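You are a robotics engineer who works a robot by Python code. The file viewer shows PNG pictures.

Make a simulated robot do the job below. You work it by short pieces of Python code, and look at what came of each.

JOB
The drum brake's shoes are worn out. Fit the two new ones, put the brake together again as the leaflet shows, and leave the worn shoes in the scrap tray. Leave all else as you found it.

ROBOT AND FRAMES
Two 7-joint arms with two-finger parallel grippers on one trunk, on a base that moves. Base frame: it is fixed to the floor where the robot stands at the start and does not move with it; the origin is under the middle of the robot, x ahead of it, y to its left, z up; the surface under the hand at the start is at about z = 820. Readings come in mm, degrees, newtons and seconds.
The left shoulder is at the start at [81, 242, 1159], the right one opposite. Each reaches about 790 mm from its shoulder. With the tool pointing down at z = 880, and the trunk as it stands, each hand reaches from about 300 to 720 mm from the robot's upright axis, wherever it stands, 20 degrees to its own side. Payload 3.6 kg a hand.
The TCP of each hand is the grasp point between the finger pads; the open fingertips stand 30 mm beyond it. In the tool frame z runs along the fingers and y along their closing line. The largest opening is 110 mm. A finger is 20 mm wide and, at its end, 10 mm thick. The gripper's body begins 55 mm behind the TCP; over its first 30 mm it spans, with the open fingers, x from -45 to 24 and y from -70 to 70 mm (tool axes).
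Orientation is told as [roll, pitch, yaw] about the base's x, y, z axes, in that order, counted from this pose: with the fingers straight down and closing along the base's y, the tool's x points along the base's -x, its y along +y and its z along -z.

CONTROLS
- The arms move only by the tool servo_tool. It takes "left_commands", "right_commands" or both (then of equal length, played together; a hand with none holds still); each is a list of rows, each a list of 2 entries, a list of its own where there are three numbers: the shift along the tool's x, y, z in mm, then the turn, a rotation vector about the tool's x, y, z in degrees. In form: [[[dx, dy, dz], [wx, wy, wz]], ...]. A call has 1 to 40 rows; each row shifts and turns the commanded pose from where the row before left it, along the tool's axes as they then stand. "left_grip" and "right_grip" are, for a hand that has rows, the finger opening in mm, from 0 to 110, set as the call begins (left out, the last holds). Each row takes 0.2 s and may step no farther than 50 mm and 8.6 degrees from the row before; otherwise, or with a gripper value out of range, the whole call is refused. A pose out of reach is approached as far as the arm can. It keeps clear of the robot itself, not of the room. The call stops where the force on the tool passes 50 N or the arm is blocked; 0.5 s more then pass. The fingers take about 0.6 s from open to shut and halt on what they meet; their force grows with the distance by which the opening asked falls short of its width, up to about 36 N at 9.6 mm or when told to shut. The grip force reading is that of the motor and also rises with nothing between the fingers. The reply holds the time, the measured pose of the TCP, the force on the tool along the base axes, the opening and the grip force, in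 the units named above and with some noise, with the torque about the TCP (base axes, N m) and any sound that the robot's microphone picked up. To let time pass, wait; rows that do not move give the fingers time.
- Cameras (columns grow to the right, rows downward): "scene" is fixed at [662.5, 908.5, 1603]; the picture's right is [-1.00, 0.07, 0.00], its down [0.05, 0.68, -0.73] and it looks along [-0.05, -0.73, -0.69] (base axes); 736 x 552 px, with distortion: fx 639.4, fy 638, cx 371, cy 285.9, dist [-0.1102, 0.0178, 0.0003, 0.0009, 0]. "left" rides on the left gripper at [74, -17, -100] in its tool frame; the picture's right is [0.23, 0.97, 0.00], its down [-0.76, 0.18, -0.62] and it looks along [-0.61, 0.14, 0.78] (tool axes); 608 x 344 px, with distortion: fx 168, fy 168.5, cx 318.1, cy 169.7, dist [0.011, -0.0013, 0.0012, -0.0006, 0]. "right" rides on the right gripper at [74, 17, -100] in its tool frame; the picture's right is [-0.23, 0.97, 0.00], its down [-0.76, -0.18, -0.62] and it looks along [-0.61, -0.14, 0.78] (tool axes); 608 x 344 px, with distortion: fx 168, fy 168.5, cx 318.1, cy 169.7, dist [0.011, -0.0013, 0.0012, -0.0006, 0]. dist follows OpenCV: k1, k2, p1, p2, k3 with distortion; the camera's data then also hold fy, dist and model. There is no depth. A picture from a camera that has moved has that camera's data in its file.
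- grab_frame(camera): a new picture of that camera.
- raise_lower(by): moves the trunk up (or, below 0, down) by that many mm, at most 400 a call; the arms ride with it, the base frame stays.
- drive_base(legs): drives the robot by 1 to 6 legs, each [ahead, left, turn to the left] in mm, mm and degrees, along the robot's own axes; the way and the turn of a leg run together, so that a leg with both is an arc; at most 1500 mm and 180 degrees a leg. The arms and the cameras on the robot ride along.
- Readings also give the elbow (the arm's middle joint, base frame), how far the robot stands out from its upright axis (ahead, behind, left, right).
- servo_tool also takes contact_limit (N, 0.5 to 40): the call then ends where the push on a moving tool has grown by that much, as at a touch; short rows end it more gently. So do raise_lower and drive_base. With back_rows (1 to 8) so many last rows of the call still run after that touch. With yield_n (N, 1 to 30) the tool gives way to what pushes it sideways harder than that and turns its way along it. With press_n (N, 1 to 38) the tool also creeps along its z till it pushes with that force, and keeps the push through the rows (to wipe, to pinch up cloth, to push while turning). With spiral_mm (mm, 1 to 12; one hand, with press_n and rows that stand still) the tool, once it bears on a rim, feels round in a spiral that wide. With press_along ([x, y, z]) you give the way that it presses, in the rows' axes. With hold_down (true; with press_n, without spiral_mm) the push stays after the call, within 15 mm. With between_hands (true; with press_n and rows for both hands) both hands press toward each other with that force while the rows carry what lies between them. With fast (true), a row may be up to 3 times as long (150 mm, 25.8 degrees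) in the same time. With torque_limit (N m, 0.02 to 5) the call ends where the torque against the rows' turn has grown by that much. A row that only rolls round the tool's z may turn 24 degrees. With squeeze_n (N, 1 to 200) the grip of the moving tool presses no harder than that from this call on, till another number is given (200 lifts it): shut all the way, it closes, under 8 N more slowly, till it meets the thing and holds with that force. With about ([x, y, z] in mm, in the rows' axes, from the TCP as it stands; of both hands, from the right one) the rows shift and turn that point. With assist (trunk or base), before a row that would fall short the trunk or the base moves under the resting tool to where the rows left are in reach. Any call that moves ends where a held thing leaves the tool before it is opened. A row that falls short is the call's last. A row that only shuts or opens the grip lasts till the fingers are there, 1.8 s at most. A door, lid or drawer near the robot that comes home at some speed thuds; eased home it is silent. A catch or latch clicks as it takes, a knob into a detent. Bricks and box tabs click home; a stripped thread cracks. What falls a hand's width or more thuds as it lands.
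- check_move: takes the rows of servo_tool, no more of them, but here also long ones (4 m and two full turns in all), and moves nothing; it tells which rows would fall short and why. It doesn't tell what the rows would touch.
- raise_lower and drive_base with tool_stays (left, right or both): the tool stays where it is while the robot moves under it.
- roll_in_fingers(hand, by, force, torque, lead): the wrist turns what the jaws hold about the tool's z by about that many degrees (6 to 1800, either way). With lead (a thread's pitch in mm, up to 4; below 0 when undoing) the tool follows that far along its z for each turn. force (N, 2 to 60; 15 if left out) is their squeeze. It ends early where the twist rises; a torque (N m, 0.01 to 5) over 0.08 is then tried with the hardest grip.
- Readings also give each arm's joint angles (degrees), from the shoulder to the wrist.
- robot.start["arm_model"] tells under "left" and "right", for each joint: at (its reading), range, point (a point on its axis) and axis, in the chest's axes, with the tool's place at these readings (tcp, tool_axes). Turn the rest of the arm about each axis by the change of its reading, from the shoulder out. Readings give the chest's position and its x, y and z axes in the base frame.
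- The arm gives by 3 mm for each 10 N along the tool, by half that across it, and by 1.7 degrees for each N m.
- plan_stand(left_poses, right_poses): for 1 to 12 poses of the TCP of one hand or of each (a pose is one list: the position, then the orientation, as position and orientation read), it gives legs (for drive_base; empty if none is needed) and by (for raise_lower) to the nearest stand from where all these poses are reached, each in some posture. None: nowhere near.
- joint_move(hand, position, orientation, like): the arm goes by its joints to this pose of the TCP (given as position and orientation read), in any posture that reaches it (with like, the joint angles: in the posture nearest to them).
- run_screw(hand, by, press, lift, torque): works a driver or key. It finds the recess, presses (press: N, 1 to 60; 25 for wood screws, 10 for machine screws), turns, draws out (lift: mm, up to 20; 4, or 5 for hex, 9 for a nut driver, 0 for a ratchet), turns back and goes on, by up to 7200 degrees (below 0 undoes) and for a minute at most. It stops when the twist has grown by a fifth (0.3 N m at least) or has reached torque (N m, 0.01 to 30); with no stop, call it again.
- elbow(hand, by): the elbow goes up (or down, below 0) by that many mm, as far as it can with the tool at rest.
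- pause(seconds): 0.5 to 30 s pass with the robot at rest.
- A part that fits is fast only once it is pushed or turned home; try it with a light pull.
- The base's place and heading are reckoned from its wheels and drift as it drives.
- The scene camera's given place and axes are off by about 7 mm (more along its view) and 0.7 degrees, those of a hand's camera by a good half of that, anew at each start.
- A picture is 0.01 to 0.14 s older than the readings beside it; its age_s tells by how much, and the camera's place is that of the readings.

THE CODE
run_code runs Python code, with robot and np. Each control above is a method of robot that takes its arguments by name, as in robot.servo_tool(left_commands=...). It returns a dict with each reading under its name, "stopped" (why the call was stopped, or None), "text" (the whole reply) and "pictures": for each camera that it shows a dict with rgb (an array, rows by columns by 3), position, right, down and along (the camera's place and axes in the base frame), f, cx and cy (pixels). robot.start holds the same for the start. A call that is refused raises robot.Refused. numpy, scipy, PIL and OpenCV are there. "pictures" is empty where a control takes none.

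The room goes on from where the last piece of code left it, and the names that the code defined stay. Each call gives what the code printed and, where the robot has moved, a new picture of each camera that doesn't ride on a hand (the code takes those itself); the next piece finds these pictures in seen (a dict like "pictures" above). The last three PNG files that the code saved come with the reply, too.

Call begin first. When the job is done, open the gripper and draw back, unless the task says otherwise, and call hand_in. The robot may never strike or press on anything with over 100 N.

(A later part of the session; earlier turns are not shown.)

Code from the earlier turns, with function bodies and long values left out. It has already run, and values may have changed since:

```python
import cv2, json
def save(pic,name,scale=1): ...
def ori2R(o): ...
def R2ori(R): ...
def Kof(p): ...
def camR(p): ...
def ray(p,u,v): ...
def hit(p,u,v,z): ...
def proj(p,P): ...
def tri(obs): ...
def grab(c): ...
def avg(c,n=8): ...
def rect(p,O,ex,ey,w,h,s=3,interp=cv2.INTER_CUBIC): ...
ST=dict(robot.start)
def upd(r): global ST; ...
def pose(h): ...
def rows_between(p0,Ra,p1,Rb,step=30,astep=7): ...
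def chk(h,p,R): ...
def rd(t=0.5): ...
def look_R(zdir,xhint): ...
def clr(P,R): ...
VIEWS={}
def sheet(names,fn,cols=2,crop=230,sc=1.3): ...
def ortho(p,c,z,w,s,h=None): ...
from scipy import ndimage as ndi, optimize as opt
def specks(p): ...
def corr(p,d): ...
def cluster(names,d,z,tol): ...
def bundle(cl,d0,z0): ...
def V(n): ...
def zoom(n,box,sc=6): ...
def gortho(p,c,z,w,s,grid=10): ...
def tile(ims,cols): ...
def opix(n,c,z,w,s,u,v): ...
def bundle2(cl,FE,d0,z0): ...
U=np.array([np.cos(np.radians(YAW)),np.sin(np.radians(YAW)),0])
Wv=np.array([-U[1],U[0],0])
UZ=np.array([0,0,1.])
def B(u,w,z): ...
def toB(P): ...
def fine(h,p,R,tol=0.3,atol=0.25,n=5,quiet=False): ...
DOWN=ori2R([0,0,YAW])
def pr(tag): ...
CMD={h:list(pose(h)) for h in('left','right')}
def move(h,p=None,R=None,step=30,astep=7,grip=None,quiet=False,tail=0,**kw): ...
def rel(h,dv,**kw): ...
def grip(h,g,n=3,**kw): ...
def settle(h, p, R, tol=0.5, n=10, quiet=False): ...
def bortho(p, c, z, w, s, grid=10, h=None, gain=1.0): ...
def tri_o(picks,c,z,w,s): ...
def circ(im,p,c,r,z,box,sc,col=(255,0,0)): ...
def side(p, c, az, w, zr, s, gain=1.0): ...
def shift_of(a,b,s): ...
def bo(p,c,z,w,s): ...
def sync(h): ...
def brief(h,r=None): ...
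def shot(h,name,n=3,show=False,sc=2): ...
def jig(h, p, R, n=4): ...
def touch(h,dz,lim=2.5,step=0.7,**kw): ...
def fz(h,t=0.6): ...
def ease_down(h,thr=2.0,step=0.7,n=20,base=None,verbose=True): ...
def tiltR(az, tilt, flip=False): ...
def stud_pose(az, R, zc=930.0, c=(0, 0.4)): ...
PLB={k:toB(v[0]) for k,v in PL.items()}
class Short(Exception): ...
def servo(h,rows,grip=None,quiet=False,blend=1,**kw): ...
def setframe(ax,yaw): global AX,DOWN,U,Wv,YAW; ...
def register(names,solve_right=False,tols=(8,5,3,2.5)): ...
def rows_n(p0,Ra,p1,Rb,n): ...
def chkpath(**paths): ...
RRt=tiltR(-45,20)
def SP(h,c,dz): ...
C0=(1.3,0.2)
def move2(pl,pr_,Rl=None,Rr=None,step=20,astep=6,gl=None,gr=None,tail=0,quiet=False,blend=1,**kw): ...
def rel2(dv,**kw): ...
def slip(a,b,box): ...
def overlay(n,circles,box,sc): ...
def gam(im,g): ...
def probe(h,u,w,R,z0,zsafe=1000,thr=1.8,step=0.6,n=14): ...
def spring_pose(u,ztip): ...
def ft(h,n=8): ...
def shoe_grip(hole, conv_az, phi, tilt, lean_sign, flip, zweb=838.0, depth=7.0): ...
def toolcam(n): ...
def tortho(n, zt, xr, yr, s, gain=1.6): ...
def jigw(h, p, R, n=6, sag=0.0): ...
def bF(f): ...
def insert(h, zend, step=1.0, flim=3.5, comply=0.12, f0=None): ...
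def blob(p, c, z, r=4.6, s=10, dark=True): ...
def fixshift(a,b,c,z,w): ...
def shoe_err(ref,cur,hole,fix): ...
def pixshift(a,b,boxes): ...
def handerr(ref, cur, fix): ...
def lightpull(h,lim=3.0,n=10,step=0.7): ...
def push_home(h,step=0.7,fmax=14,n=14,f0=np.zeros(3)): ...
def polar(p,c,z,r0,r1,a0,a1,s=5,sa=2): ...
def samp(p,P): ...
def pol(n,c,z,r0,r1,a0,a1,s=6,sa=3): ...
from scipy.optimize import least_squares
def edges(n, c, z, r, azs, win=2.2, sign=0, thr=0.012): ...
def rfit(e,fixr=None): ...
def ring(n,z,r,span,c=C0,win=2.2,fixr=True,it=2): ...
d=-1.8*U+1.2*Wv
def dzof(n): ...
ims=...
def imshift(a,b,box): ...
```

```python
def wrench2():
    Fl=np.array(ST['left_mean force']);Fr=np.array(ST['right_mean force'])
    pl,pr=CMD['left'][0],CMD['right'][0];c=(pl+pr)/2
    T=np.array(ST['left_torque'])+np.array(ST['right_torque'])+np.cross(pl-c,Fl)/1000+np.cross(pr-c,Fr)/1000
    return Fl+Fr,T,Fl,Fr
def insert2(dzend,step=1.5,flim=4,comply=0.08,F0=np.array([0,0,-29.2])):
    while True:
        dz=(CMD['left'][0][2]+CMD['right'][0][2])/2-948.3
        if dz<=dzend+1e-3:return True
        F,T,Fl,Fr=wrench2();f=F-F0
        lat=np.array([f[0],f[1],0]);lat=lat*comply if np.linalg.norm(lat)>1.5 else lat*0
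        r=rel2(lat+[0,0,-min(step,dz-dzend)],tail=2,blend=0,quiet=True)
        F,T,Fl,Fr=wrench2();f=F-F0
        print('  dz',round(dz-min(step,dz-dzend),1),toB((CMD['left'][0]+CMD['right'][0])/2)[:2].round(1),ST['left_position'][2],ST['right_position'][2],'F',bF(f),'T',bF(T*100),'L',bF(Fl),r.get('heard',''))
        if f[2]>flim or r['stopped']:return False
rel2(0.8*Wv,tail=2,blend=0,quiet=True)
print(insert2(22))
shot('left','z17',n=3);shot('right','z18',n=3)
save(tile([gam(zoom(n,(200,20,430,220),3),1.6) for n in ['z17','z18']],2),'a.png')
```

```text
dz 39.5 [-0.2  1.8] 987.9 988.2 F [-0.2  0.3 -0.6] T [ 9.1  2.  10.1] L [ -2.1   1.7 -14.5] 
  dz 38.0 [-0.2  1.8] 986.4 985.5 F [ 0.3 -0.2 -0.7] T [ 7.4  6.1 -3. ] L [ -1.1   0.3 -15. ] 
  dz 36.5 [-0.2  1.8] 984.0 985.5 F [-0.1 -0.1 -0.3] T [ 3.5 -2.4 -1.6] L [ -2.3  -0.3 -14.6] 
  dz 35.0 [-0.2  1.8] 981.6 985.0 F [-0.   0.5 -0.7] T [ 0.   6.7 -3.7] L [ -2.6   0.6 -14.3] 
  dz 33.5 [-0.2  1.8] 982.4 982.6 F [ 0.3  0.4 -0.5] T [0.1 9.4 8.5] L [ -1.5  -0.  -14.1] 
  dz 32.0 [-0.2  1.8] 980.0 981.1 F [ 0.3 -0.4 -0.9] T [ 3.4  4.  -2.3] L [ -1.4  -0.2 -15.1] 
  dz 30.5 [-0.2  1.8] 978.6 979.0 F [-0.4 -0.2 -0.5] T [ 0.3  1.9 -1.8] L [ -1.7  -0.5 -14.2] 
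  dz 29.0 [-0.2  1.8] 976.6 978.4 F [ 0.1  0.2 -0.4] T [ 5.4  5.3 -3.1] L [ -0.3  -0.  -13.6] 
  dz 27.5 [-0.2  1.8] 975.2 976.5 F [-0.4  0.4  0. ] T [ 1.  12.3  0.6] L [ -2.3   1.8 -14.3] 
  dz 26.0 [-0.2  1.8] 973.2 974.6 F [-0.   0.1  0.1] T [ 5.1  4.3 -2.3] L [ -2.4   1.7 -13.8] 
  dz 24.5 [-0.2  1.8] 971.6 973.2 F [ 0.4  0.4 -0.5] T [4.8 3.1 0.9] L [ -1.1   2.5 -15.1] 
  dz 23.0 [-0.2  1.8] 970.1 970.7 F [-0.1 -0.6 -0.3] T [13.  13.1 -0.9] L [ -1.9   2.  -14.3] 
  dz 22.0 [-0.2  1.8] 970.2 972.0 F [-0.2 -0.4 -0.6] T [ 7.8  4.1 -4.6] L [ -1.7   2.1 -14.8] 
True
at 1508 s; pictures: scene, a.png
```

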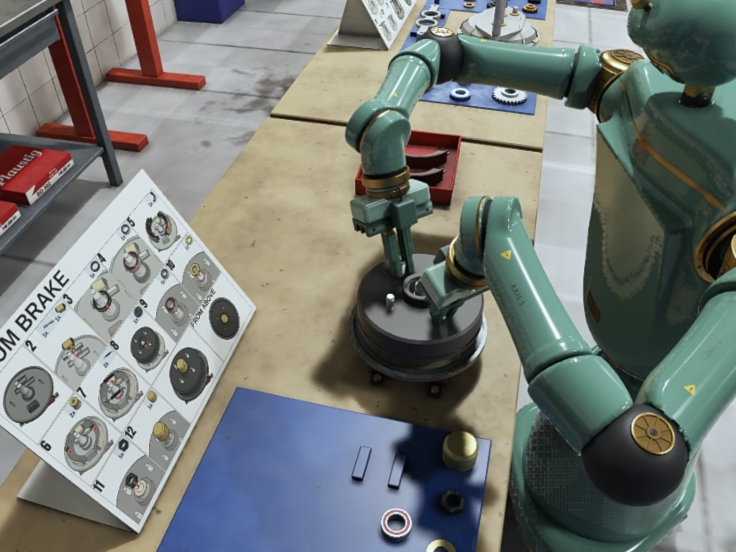

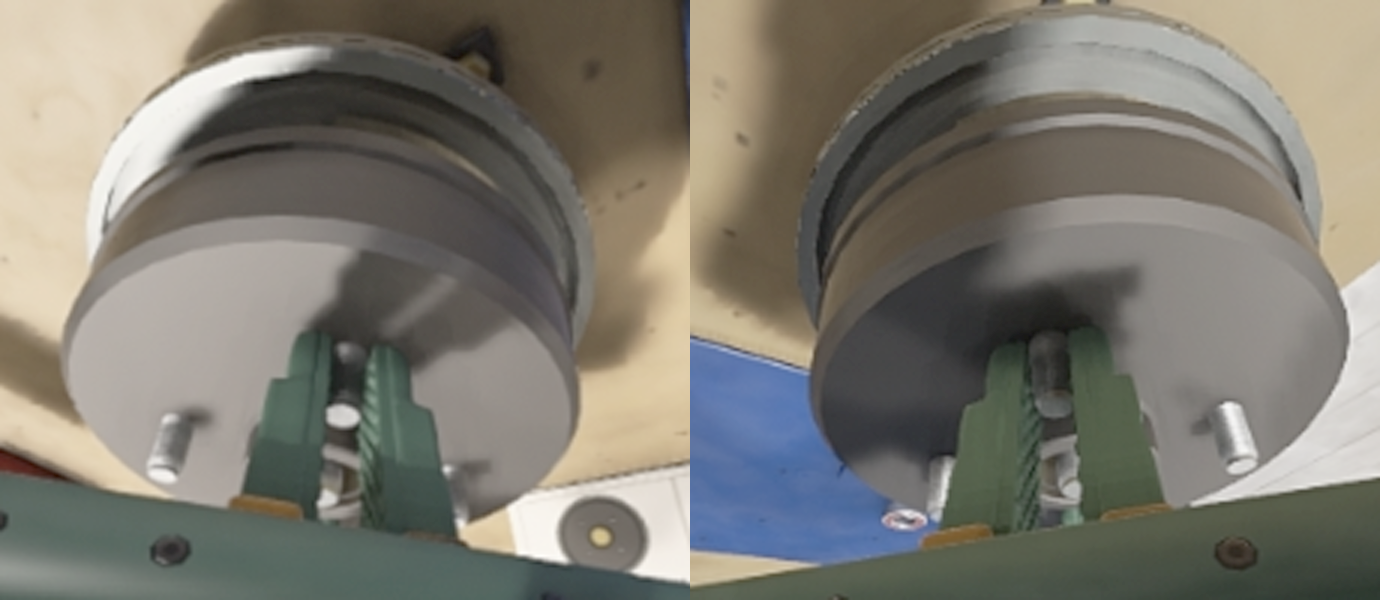

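```python
print(insert2(-3,step=1.5,flim=5))
shot('left','z19',n=3);shot('right','z20',n=3)
save(tile([gam(zoom(n,(200,20,430,220),3),1.6) for n in ['g3','z19','g4','z20']],2),'a.png')
```

```text
dz 20.5 [-0.2  1.8] 968.3 969.9 F [ 0.3 -0.3 -0.2] T [ 2.9  5.3 -0. ] L [ -1.3   0.6 -14.3] 
  dz 19.0 [-0.2  1.8] 966.5 967.3 F [-0.5 -0.4 -0.5] T [-2.8  3.6  2.1] L [ -1.9   2.  -15.1] 
  dz 17.5 [-0.2  1.8] 966.1 967.2 F [-0.3 -0.3 -0.2] T [ 1.7 -1.5 -3.4] L [ -1.3   0.3 -14.9] 
  dz 16.0 [-0.2  1.8] 964.7 964.8 F [-0.2 -0.5 -1.1] T [ 3.1 -0.7 -2.1] L [ -2.    0.8 -15.8] 
  dz 14.5 [-0.2  1.8] 962.6 963.0 F [-0.1 -0.2 -0.5] T [  2.1   4.1 -10.5] L [ -1.3   1.9 -15. ] 
  dz 13.0 [-0.2  1.8] 961.1 962.2 F [0.1 0.1 0.2] T [ 7.6  3.8 -1.7] L [ -1.6   2.  -14.4] 
  dz 11.5 [-0.2  1.8] 959.4 960.1 F [ 0.4  0.1 -0.5] T [ 5.5  1.1 -6.1] L [ -0.4   1.8 -14.2] 
  dz 10.0 [-0.2  1.8] 957.2 959.5 F [-0.2  0.5 -0.2] T [ 9.1  5.4 -8.5] L [ -0.2   0.5 -14.6] 
  dz 8.5 [-0.2  1.8] 956.9 957.5 F [-0.2  0.9  1.3] T [19.3 -6.1  7.1] L [ -0.6   0.1 -13.2] 
  dz 7.0 [-0.2  1.8] 954.8 955.4 F [-0.9  2.1 -0.4] T [14.5  9.6 -9.7] L [ -1.1   2.8 -14.5] 
  dz 5.5 [-0.2  2. ] 953.3 953.5 F [-0.2 -0.2  0. ] T [15.9 13.3 -6. ] L [ -0.2  -0.4 -13.7] 
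  dz 4.0 [-0.2  2. ] 950.9 953.5 F [ 0.   0.1 -0.5] T [11.3  7.4 14.4] L [ -1.7   1.1 -14.6] 
  dz 2.5 [-0.2  2. ] 950.5 951.7 F [-0.3 -0.1 -0.4] T [ 7.5  8.7 -8.4] L [ -2.    2.1 -14. ] 
  dz 1.0 [-0.2  2. ] 948.6 950.6 F [-0.1 -0.3 -0.5] T [ 3.2 -3.6 -1.5] L [ -1.3   3.9 -14.9] 
  dz -0.5 [-0.2  2. ] 947.0 949.0 F [ 0.4  0.1 -0.6] T [11.6  9.8  6.7] L [ -1.2   2.3 -14.4] 
  dz -2.0 [-0.2  2. ] 946.8 948.5 F [0.4 0.  6.4] T [ 27.   16.3 -10.9] L [ -0.    1.5 -10.5] 
False
at 1521 s; pictures: scene, a.png
```

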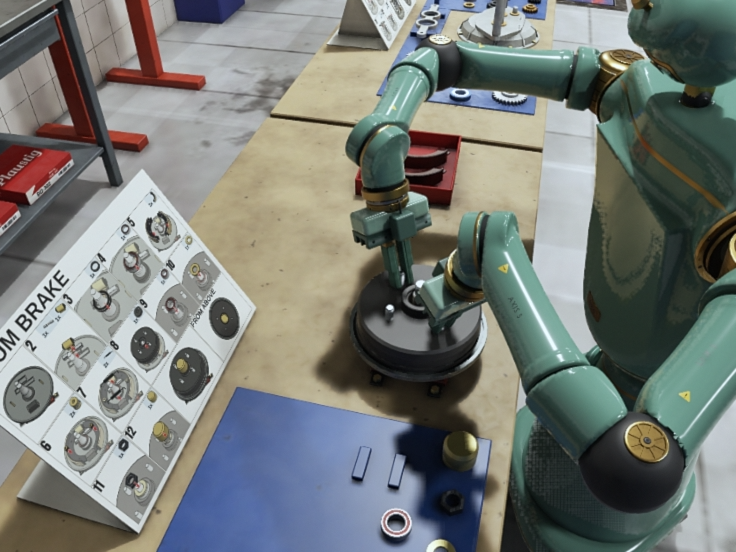

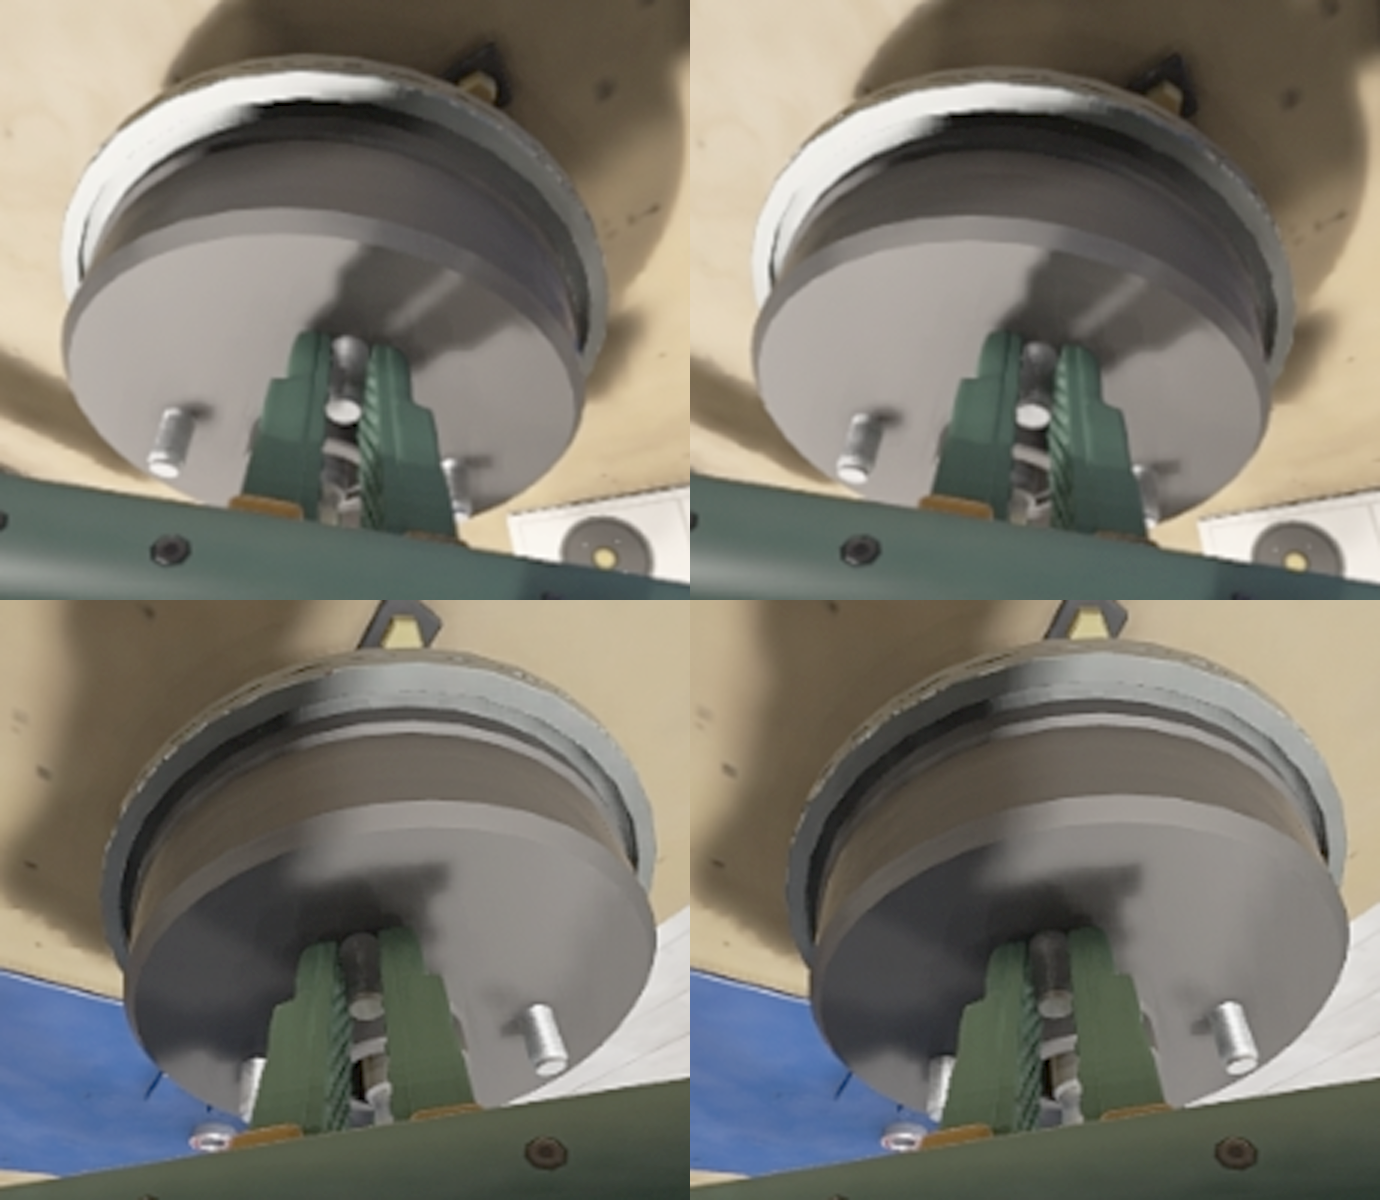

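```python
print(insert2(-9,step=1.0,flim=31,comply=0.05))
rel2([0,0,0.5],tail=2,blend=0)
rel2([0,0,0],gl=30,gr=30,tail=5,blend=0)
shot('left','z21',n=4);shot('right','z22',n=4)
for n in ['g3','g4','z21','z22']:
    print(n,'inner',ring(n,873,102.2,60),'face',ring(n,914.8,92.25,100),ring(n,914.8,92.25,100,fixr=False))
save(tile([gam(zoom(n,(200,20,430,220),3),1.6) for n in ['g3','z21','g4','z22']],2),'a.png')
```

```text
dz -3.0 [-0.1  2. ] 946.7 948.5 F [ 0.4  3.3 12. ] T [38.6 24.  -1.4] L [-0.3  2.7 -6.8] 
  dz -4.0 [-0.1  2.2] 946.6 948.5 F [ 2.3  2.3 18.2] T [39.1 11.1 -4. ] L [ 1.1  0.3 -4. ] 
  dz -5.0 [-0.   2.3] 946.6 948.7 F [ 2.4  0.4 23.6] T [33.8 14.3 -4.5] L [ 1.6  1.1 -1.5] 
  dz -6.0 [0.1 2.3] 946.7 948.6 F [ 3.2  0.8 28.1] T [17.7 27.3 -8.9] L [2.1 1.7 0.1] 
  dz -7.0 [0.3 2.4] 946.6 948.6 F [ 3.5  0.3 35.8] T [36.8 28.4  3.2] L [ 1.5 -0.4  4.8] 
False
left cmdB=[-42.6  45.6 942.2] B=[-41.8  43.5 946.8] o=[ -0.1 -19.6 -63.7] F=[1.3 1.  3.1] T=[0.27, 0.02, -0.01] gap=10.8 gf=36.3 |left_mean force: [1.38, 1.04, 2.67]
right cmdB=[ 43.1 -40.9 941.4] B=[ 43.  -41.7 948.5] o=[ -0.1 -20.4 116.5] F=[2.1 0.  0.3] T=[0.1, 0.04, -0.02] gap=11.1 gf=36.1 |right_mean force: [1.98, -0.9, 1.61]
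left cmdB=[-42.6  45.6 942.2] B=[-42.2  44.7 948.5] o=[  0.  -19.8 -63.6] F=[ 0.8 -0.1 -0.1] T=[-0.02, -0.02, 0.03] gap=30.0 gf=0.0 |left_mean force: [0.16, 0.25, -0.88]
right cmdB=[ 43.1 -40.9 941.4] B=[ 41.8 -41.  948.4] o=[  0.3 -20.2 116.4] F=[-0.1 -0.8 -0.1] T=[-0.01, 0.0, 0.0] gap=29.9 gf=0.1 |right_mean force: [-0.1, -0.01, -1.17]
g3 inner (array([1.8 , 0.21]), 102.2, np.float64(0.23), 38) face (array([ 2.65, -0.85]), 92.25, np.float64(0.13), 61) (array([ 2.79, -0.92]), np.float64(92.37), np.float64(0.11), 62)
g4 inner (array([ 0.8 , -0.38]), 102.2, np.float64(0.11), 40) face (array([0.32, 0.35]), 92.25, np.float64(0.09), 62) (array([0.29, 0.37]), np.float64(92.29), np.float64(0.11), 63)
z21 inner (array([ 2.  , -0.58]), 102.2, np.float64(0.24), 38) face (array([ 2.95, -1.86]), 92.25, np.float64(0.13), 61) (array([ 3.08, -1.92]), np.float64(92.39), np.float64(0.15), 59)
z22 inner (array([1.77, 0.31]), 102.2, np.float64(0.1), 41) face (array([1.31, 0.4 ]), 92.25, np.float64(0.18), 61) (array([1.93, 0.03]), np.float64(91.61), np.float64(0.09), 60)
at 1530 s; pictures: scene, a.png
```

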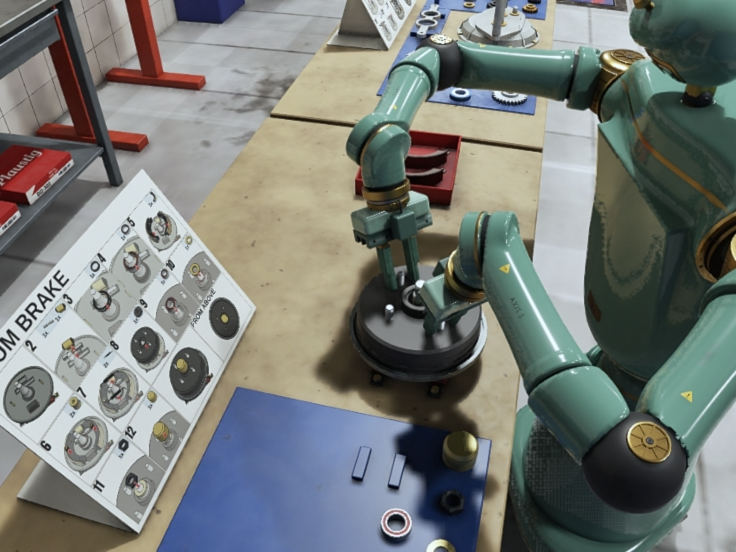

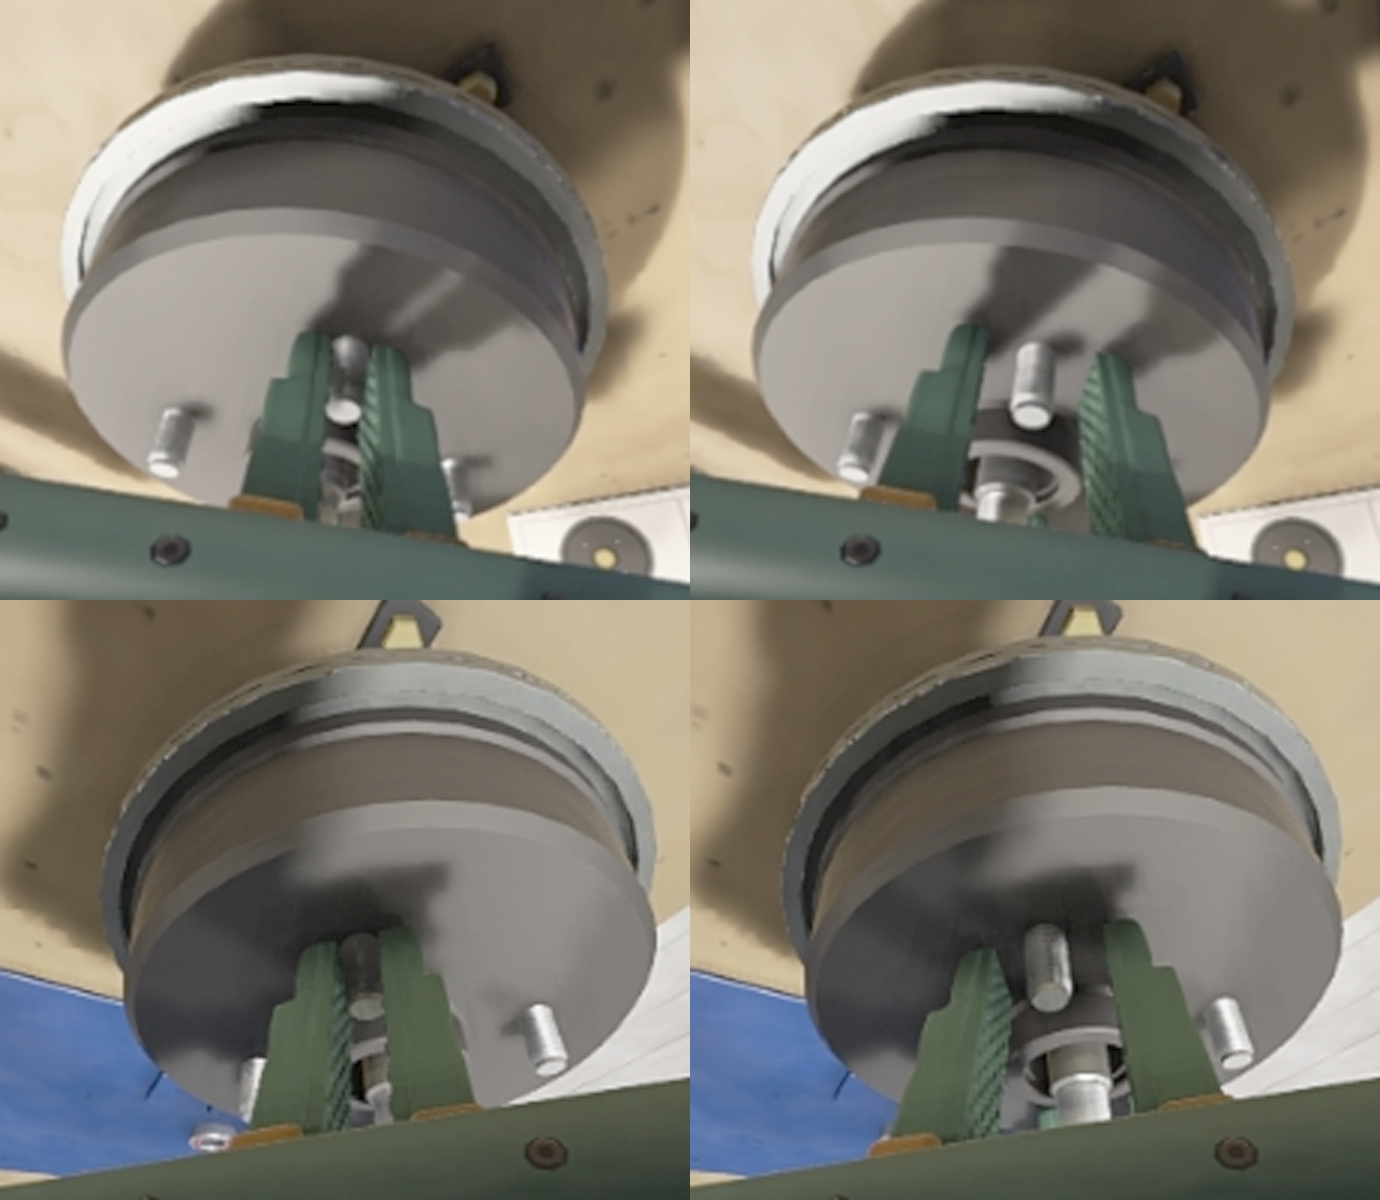

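```python
sync('left');sync('right')
rel2([0,0,60],step=12,quiet=True)
for n in ['b0','b1','b2','b3','b4','w1','w2','w3','w4','w5','w6','n1','n2','n3','n4','n5','n6','n7','n8','n9','a1','a2','a3','a4','t0','t1','r1']:
    p=VIEWS[n];print(n,p['hand'],toB(p['tcp']).round(1),(p['tR'].T@np.c_[U,Wv,UZ]).round(2)[[0,2]].tolist())
print(PLB)
move('right',B(70,-150,1010),RRt,quiet=True,grip=100)
move('left',B(0,2,1010),DOWN,quiet=True,grip=70)
jig('left',B(0,2,1000),DOWN,n=4)
shot('left','z23',n=5,show=True)
save(tile([bortho(V(n),(1,0.5),932.3,90,7,gain=1.4) for n in ['d0','z23']],2),'a.png')
```

```text
b0 left [   0.3    1.4 1000.2] [[-1.0, 0.0, -0.0], [0.0, 0.0, -1.0]]
b1 left [  0.    1.8 964. ] [[-1.0, -0.0, 0.01], [-0.01, 0.0, -1.0]]
b2 left [  0.    1.9 970.5] [[-1.0, -0.0, 0.01], [-0.01, -0.0, -1.0]]
b3 left [   0.2    1.4 1025.5] [[-1.0, 0.0, 0.0], [-0.0, -0.0, -1.0]]
b4 left [-34.8 313.3 861.7] [[-1.0, 0.0, -0.01], [0.01, -0.0, -1.0]]
w1 left [ 18.9   1.4 999.3] [[-1.0, -0.0, -0.0], [0.0, 0.0, -1.0]]
w2 left [-36.1   1.2 999.8] [[-0.87, 0.0, -0.5], [0.5, -0.0, -0.87]]
w3 left [ -0.8   1.4 971.1] [[-1.0, -0.0, 0.0], [-0.0, -0.0, -1.0]]
w4 left [ -0.5   1.  976.9] [[-1.0, -0.0, 0.0], [-0.0, -0.01, -1.0]]
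w5 left [ -0.5   1.  995.3] [[-1.0, -0.0, 0.0], [-0.0, -0.01, -1.0]]
w6 left [-97.8 336.6 903.6] [[-1.0, 0.0, -0.0], [0.0, 0.0, -1.0]]
n1 left [ 34.3   2.1 994.7] [[-1.0, -0.0, 0.0], [0.0, 0.0, -1.0]]
n2 left [ -1.1 -19.6 995.3] [[0.0, 1.0, 0.0], [0.0, 0.0, -1.0]]
n3 left [ -1.6  24.9 995.8] [[0.0, 1.0, 0.0], [0.0, 0.0, -1.0]]
n4 left [   0.2   50.5 1005.6] [[0.0, 0.82, -0.57], [-0.0, -0.57, -0.82]]
n5 left [ -0.5   1.6 979. ] [[-0.86, -0.51, 0.0], [0.0, -0.0, -1.0]]
n6 left [ -0.2   1.5 978.3] [[0.22, -0.98, 0.01], [0.0, -0.01, -1.0]]
n7 left [  1.2   3.3 988.9] [[0.24, -0.97, -0.01], [-0.0, 0.0, -1.0]]
n8 left [  -0.1    3.3 1022.7] [[0.24, -0.97, -0.01], [-0.0, 0.0, -1.0]]
n9 left [-98.5 266.9 857.7] [[-1.0, -0.0, 0.0], [0.0, 0.0, -1.0]]
a1 left [  -0.1    1.1 1009.3] [[-1.0, 0.0, -0.01], [0.01, -0.0, -1.0]]
a2 left [ -0.4   1.5 969.5] [[-1.0, -0.0, -0.0], [0.0, 0.0, -1.0]]
a3 left [  -0.2    0.9 1040.3] [[-1.0, -0.0, 0.0], [0.0, 0.0, -1.0]]
a4 left [-99.7 192.6 862.1] [[-1.0, -0.0, 0.0], [0.0, 0.0, -1.0]]
t0 left [  0.4   2.  982.2] [[0.23, -0.97, 0.01], [0.0, -0.01, -1.0]]
t1 left [  0.6   0.9 981.2] [[0.23, -0.97, 0.01], [0.0, -0.01, -1.0]]
r1 left [ 40.6 261.  930.3] [[-1.0, -0.0, 0.0], [0.0, 0.0, -1.0]]
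{'cap': array([-99.02, 190.46, 861.2 ]), 'nut': array([-98.18, 264.93, 857.09]), 'washer': array([-97.98, 335.07, 853.03]), 'bearing': array([-35.03, 311.94, 861.2 ]), 'cupL': array([ 95.15, 255.06, 855.92]), 'cupR': array([ 95.03, 195.14, 855.42])}
left cmdB=[  0.    1.9 999.9] B=[  0.3   1.4 999.2] o=[  0.3  -0.1 -18.5] F=[-0.4  0.6 -0.7] T=[-0.02, 0.0, -0.01] gap=70.1 gf=0.1
at 1537 s; pictures: scene, z23.png, a.png
```

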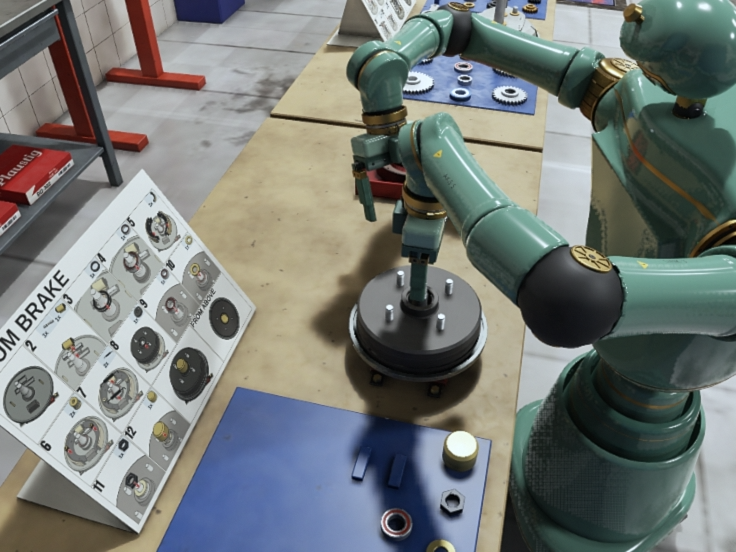

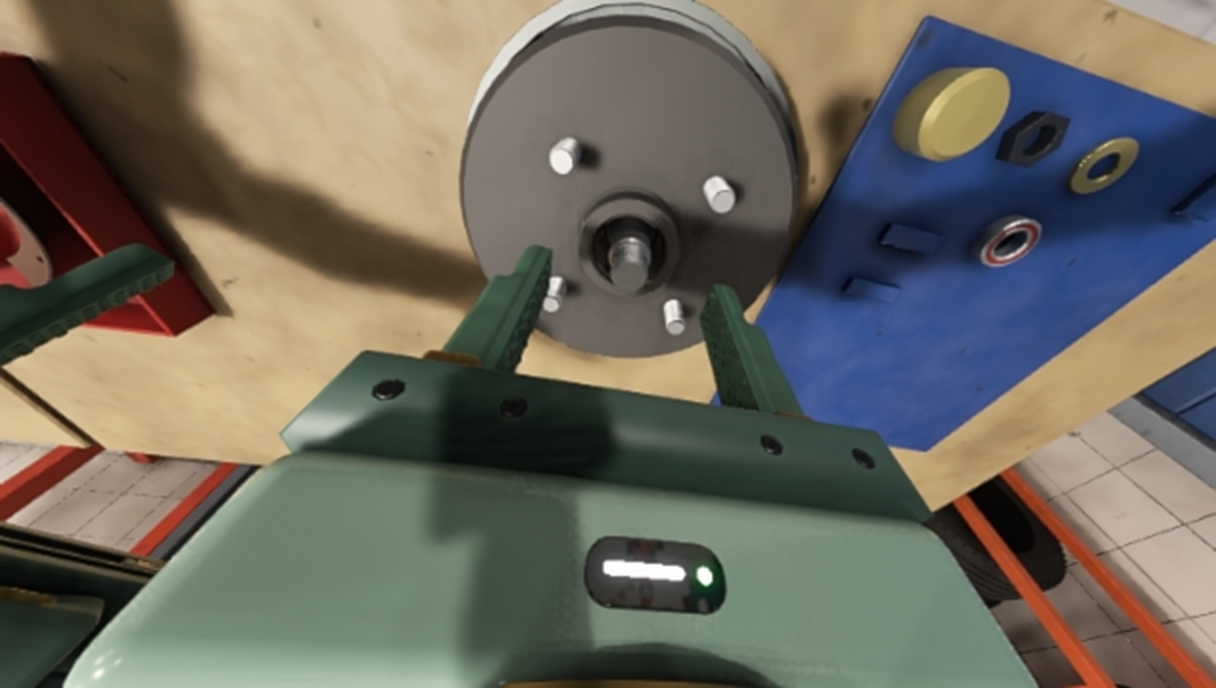

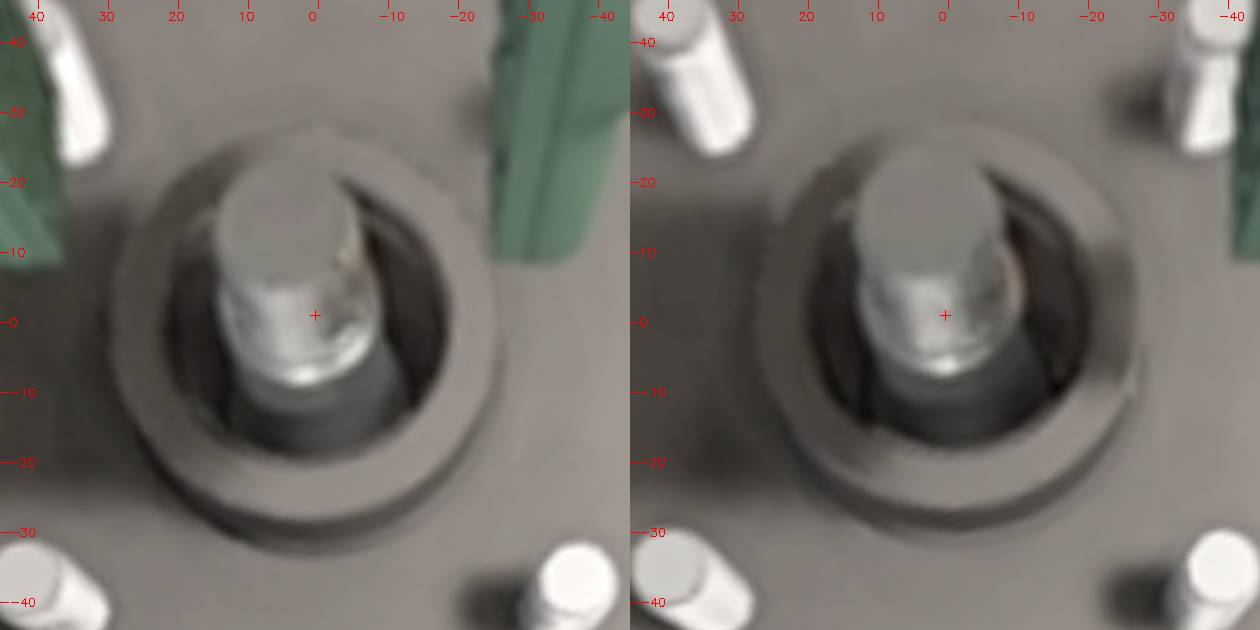

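```python
move('left',B(0,2,1020),DOWN,quiet=True)
move('left',B(-35,312,1000),DOWN,quiet=True,grip=54)
move('left',B(-35,312,905),DOWN,quiet=True)
jig('left',B(-35,312,890),DOWN,n=4)
shot('left','z24',n=5,show=True)
def ringfull(n,z,r,c,win=2.0,fixr=False,azs=np.arange(0,360,6),it=3,sign=0):
    c=np.array(c,float)
    for k in range(it):
        e=edges(n,c,z,r,azs,win=win if k==0 else 1.2,sign=sign)
        x,res=rfit(e,r if fixr else None)
        c=c+x[-2:]
        if not fixr:r=x[0]
    return c.round(2),round(float(r),2),round(float(res),2),len(e)
save(tile([bortho(V('b4'),(-35,312),838.8,70,9,gain=1.4),bortho(V('z24'),(-35,312),838.8,70,9,gain=1.4)],2),'a.png')
```

```text
left cmdB=[-35.1 312.  890. ] B=[-36.  311.8 889.8] o=[  0.3   0.1 -18.5] F=[ 0.7  0.1 -0.8] T=[0.0, -0.02, -0.02] gap=54.0 gf=0.1
at 1545 s; pictures: scene, z24.png, a.png
```

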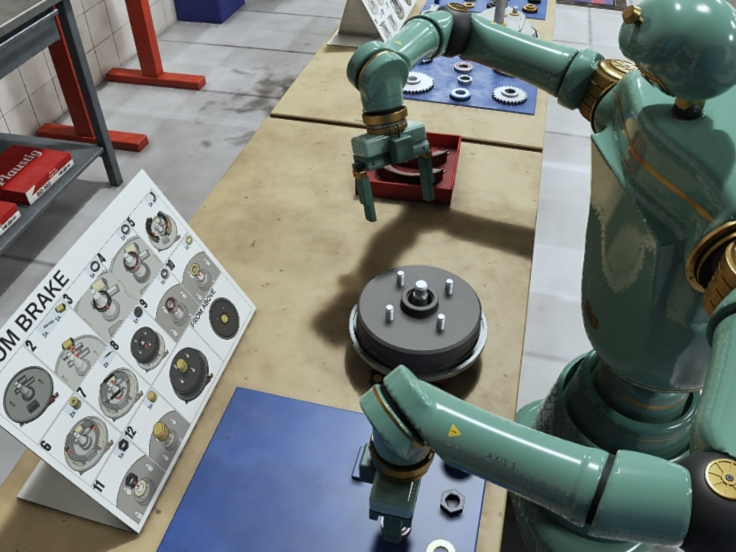

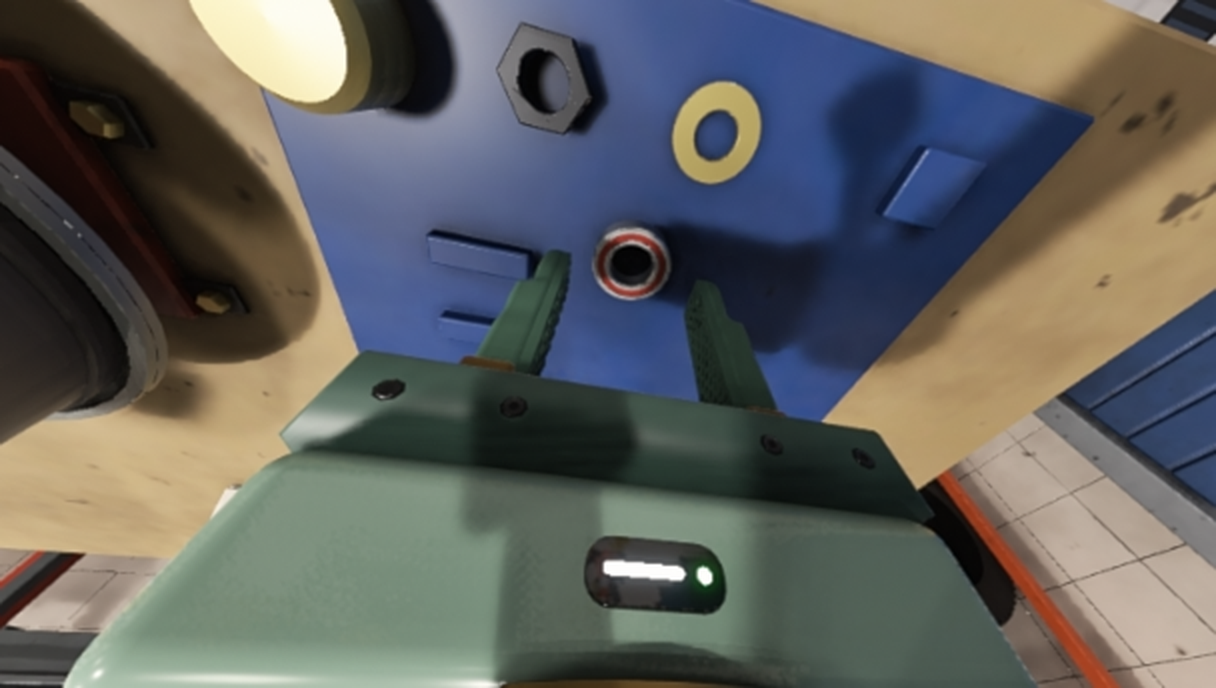

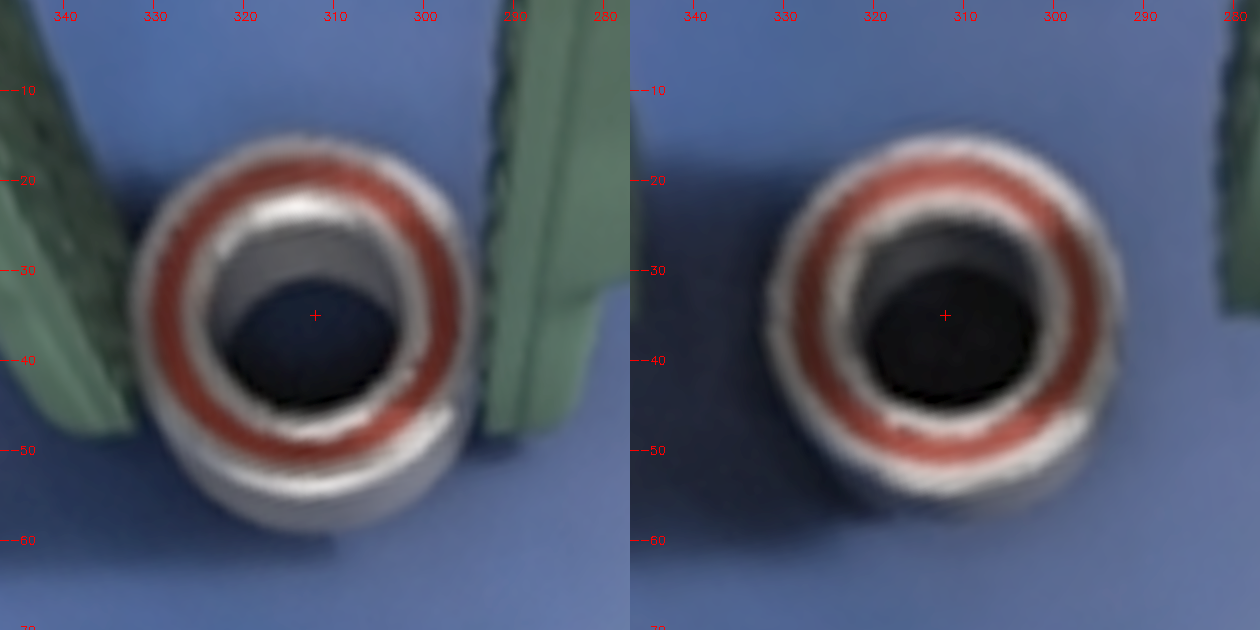

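```python
def redring(n,z,c,tool=False):
    s=8
    if tool: im=rect(toolcam(n),np.array([25,-25,z],float),np.array([0,1.,0]),np.array([-1.,0,0]),50,50,s).astype(float)
    else: im=rect(V(n),B(c[0]+25,c[1]+25,z),-Wv,-U,50,50,s).astype(float)
    red=(im[...,0]-im[...,1])/(im.sum(2)+30)
    Y,X=np.nonzero(red>0.09);w=red[Y,X]
    f=lambda x:(np.hypot(X-x[0],Y-x[1])-x[2])
    x=least_squares(f,[200,200,120],loss='soft_l1',f_scale=8).x
    if tool:return np.round([25-x[1]/s,-25+x[0]/s,x[2]/s],2)
    return np.round([c[0]+25-x[1]/s,c[1]+25-x[0]/s,x[2]/s],2)
print(redring('z24',838.8,(-35,312)),toB(VIEWS['z24']['tcp']))
for n in ['b1','b2','b3','b4']:print(n,redring(n,23,None,tool=True))
move('left',B(-34.9,311.9,872),DOWN,step=10,quiet=True,blend=0)
move('left',B(-34.9,311.9,861.9),DOWN,step=3,blend=0,tail=2)
shot('left','z25');print(redring('z25',23,None,tool=True))
grip('left',0,n=5)
rel('left',[0,0,40],step=8,blend=0,tail=2)
shot('left','z26',n=5);print(redring('z26',23,None,tool=True))
save(tile([tortho(n,23,(-35,35),(-35,35),8) for n in ['b3','z26']],2),'a.png')
```

```text
[-34.66 311.96  15.45] [-35.45 311.72 889.98]
b1 [ 0.01 -0.16 15.59]
b2 [ 0.   -0.17 15.6 ]
b3 [-0.03 -0.18 15.59]
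b4 [-0.09 -0.17 15.58]
left cmdB=[-34.9 311.9 861.9] B=[-35.9 311.4 862.7] o=[  0.3   0.1 -18.5] F=[-0.1  0.4 -0.3] T=[0.01, -0.01, 0.01] gap=54.0 gf=0.0 |left_mean force: [0.44, -0.36, 0.03]
[-0.49  0.32 15.33]
left cmdB=[-34.9 311.9 861.9] B=[-36.  311.9 862.6] o=[ -0.1   0.1 -18.6] F=[-0.4 -0.1  0.8] T=[0.0, -0.02, -0.01] gap=38.9 gf=36.1 |left_mean force: [-0.03, -0.04, 0.27]
left cmdB=[-34.9 311.9 901.9] B=[-34.4 313.  901.6] o=[  0.    0.1 -18.5] F=[ 0.6  1.  -0.3] T=[0.03, -0.01, 0.03] gap=38.9 gf=36.6 |left_mean force: [-0.14, 0.48, -0.66]
[-0.26 -0.26 15.4 ]
at 1551 s; pictures: scene, a.png
```

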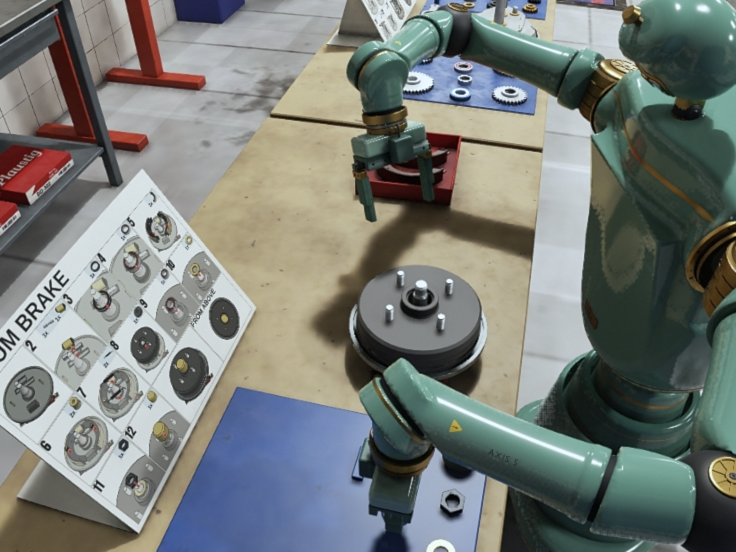

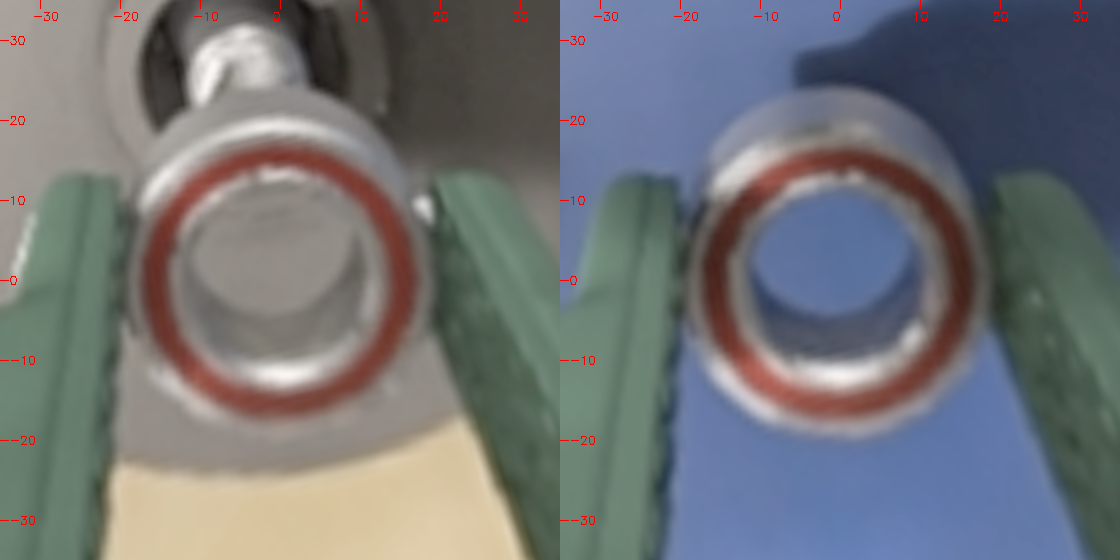

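```python
move('left',B(-34.9,311.9,1020),DOWN,quiet=True)
move('left',B(1.2,0.3,1020),DOWN,quiet=True)
jig('left',B(1.2,0.3,1001),DOWN,n=6)
shot('left','z27',n=5,show=True)
azs=np.r_[np.arange(90,271,3)]
for n in ['b0','b1','b2','b3','d0','w3','w4','w5','z23','z27']:
    t=toB(VIEWS[n]['tcp']);c=t[:2]
    a=ringfull(n,914.8,92.25,c,azs=azs,fixr=True);b=ringfull(n,914.8,92.25,c,azs=azs)
    print(n,t.round(1),'face-tcp',(a[0]-c).round(2),a[2:],(b[0]-c).round(2),b[1:])
save(tile([bortho(V('z27'),(1.2,0.3),959.5,70,9,gain=1.4),bortho(V('z27'),(1.2,0.3),932.3,70,9,gain=1.4)],2),'a.png')
```

```text
left cmdB=[   1.3    0.4 1001. ] B=[   2.1    0.8 1000.7] o=[ -0.1   0.  -18.5] F=[ 0.   0.1 -1.3] T=[-0.01, 0.0, -0.01] gap=38.9 gf=35.8
b0 [   0.3    1.4 1000.2] face-tcp [-2.13  0.16] (0.35, 53) [-1.39  0.02] (92.82, 0.2, 54)
b1 [  0.    1.8 964. ] face-tcp [-2.46 -0.46] (0.32, 59) [-1.48 -0.32] (92.88, 0.15, 58)
b2 [  0.    1.9 970.5] face-tcp [-2.6  -0.55] (0.32, 56) [-1.66 -0.41] (92.88, 0.25, 56)
b3 [   0.2    1.4 1025.5] face-tcp [-1.41 -0.89] (0.33, 45) [-2.03 -1.11] (91.65, 0.29, 53)
d0 [  -0.     2.1 1000.3] face-tcp [-2.2  -0.19] (0.3, 55) [-1.31 -0.31] (92.9, 0.11, 54)
w3 [ -0.8   1.4 971.1] face-tcp [-1.15 -0.03] (0.21, 54) [-0.48  0.07] (92.68, 0.11, 55)
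w4 [ -0.5   1.  976.9] face-tcp [-1.85  0.02] (0.38, 51) [-0.54  0.24] (93.16, 0.14, 57)
w5 [ -0.5   1.  995.3] face-tcp [-1.08 -0.56] (0.23, 43) [-1.55 -0.67] (91.87, 0.19, 48)
z23 [  -0.2    1.5 1000. ] face-tcp [-0.63 -1.53] (0.34, 45) [ 1.08 -1.33] (93.64, 0.1, 57)
z27 [   1.4    0.2 1000.9] face-tcp [-1.26 -1.52] (0.22, 50) [ 0.08 -0.51] (93.59, 0.1, 53)
at 1559 s; pictures: scene, z27.png, a.png
```

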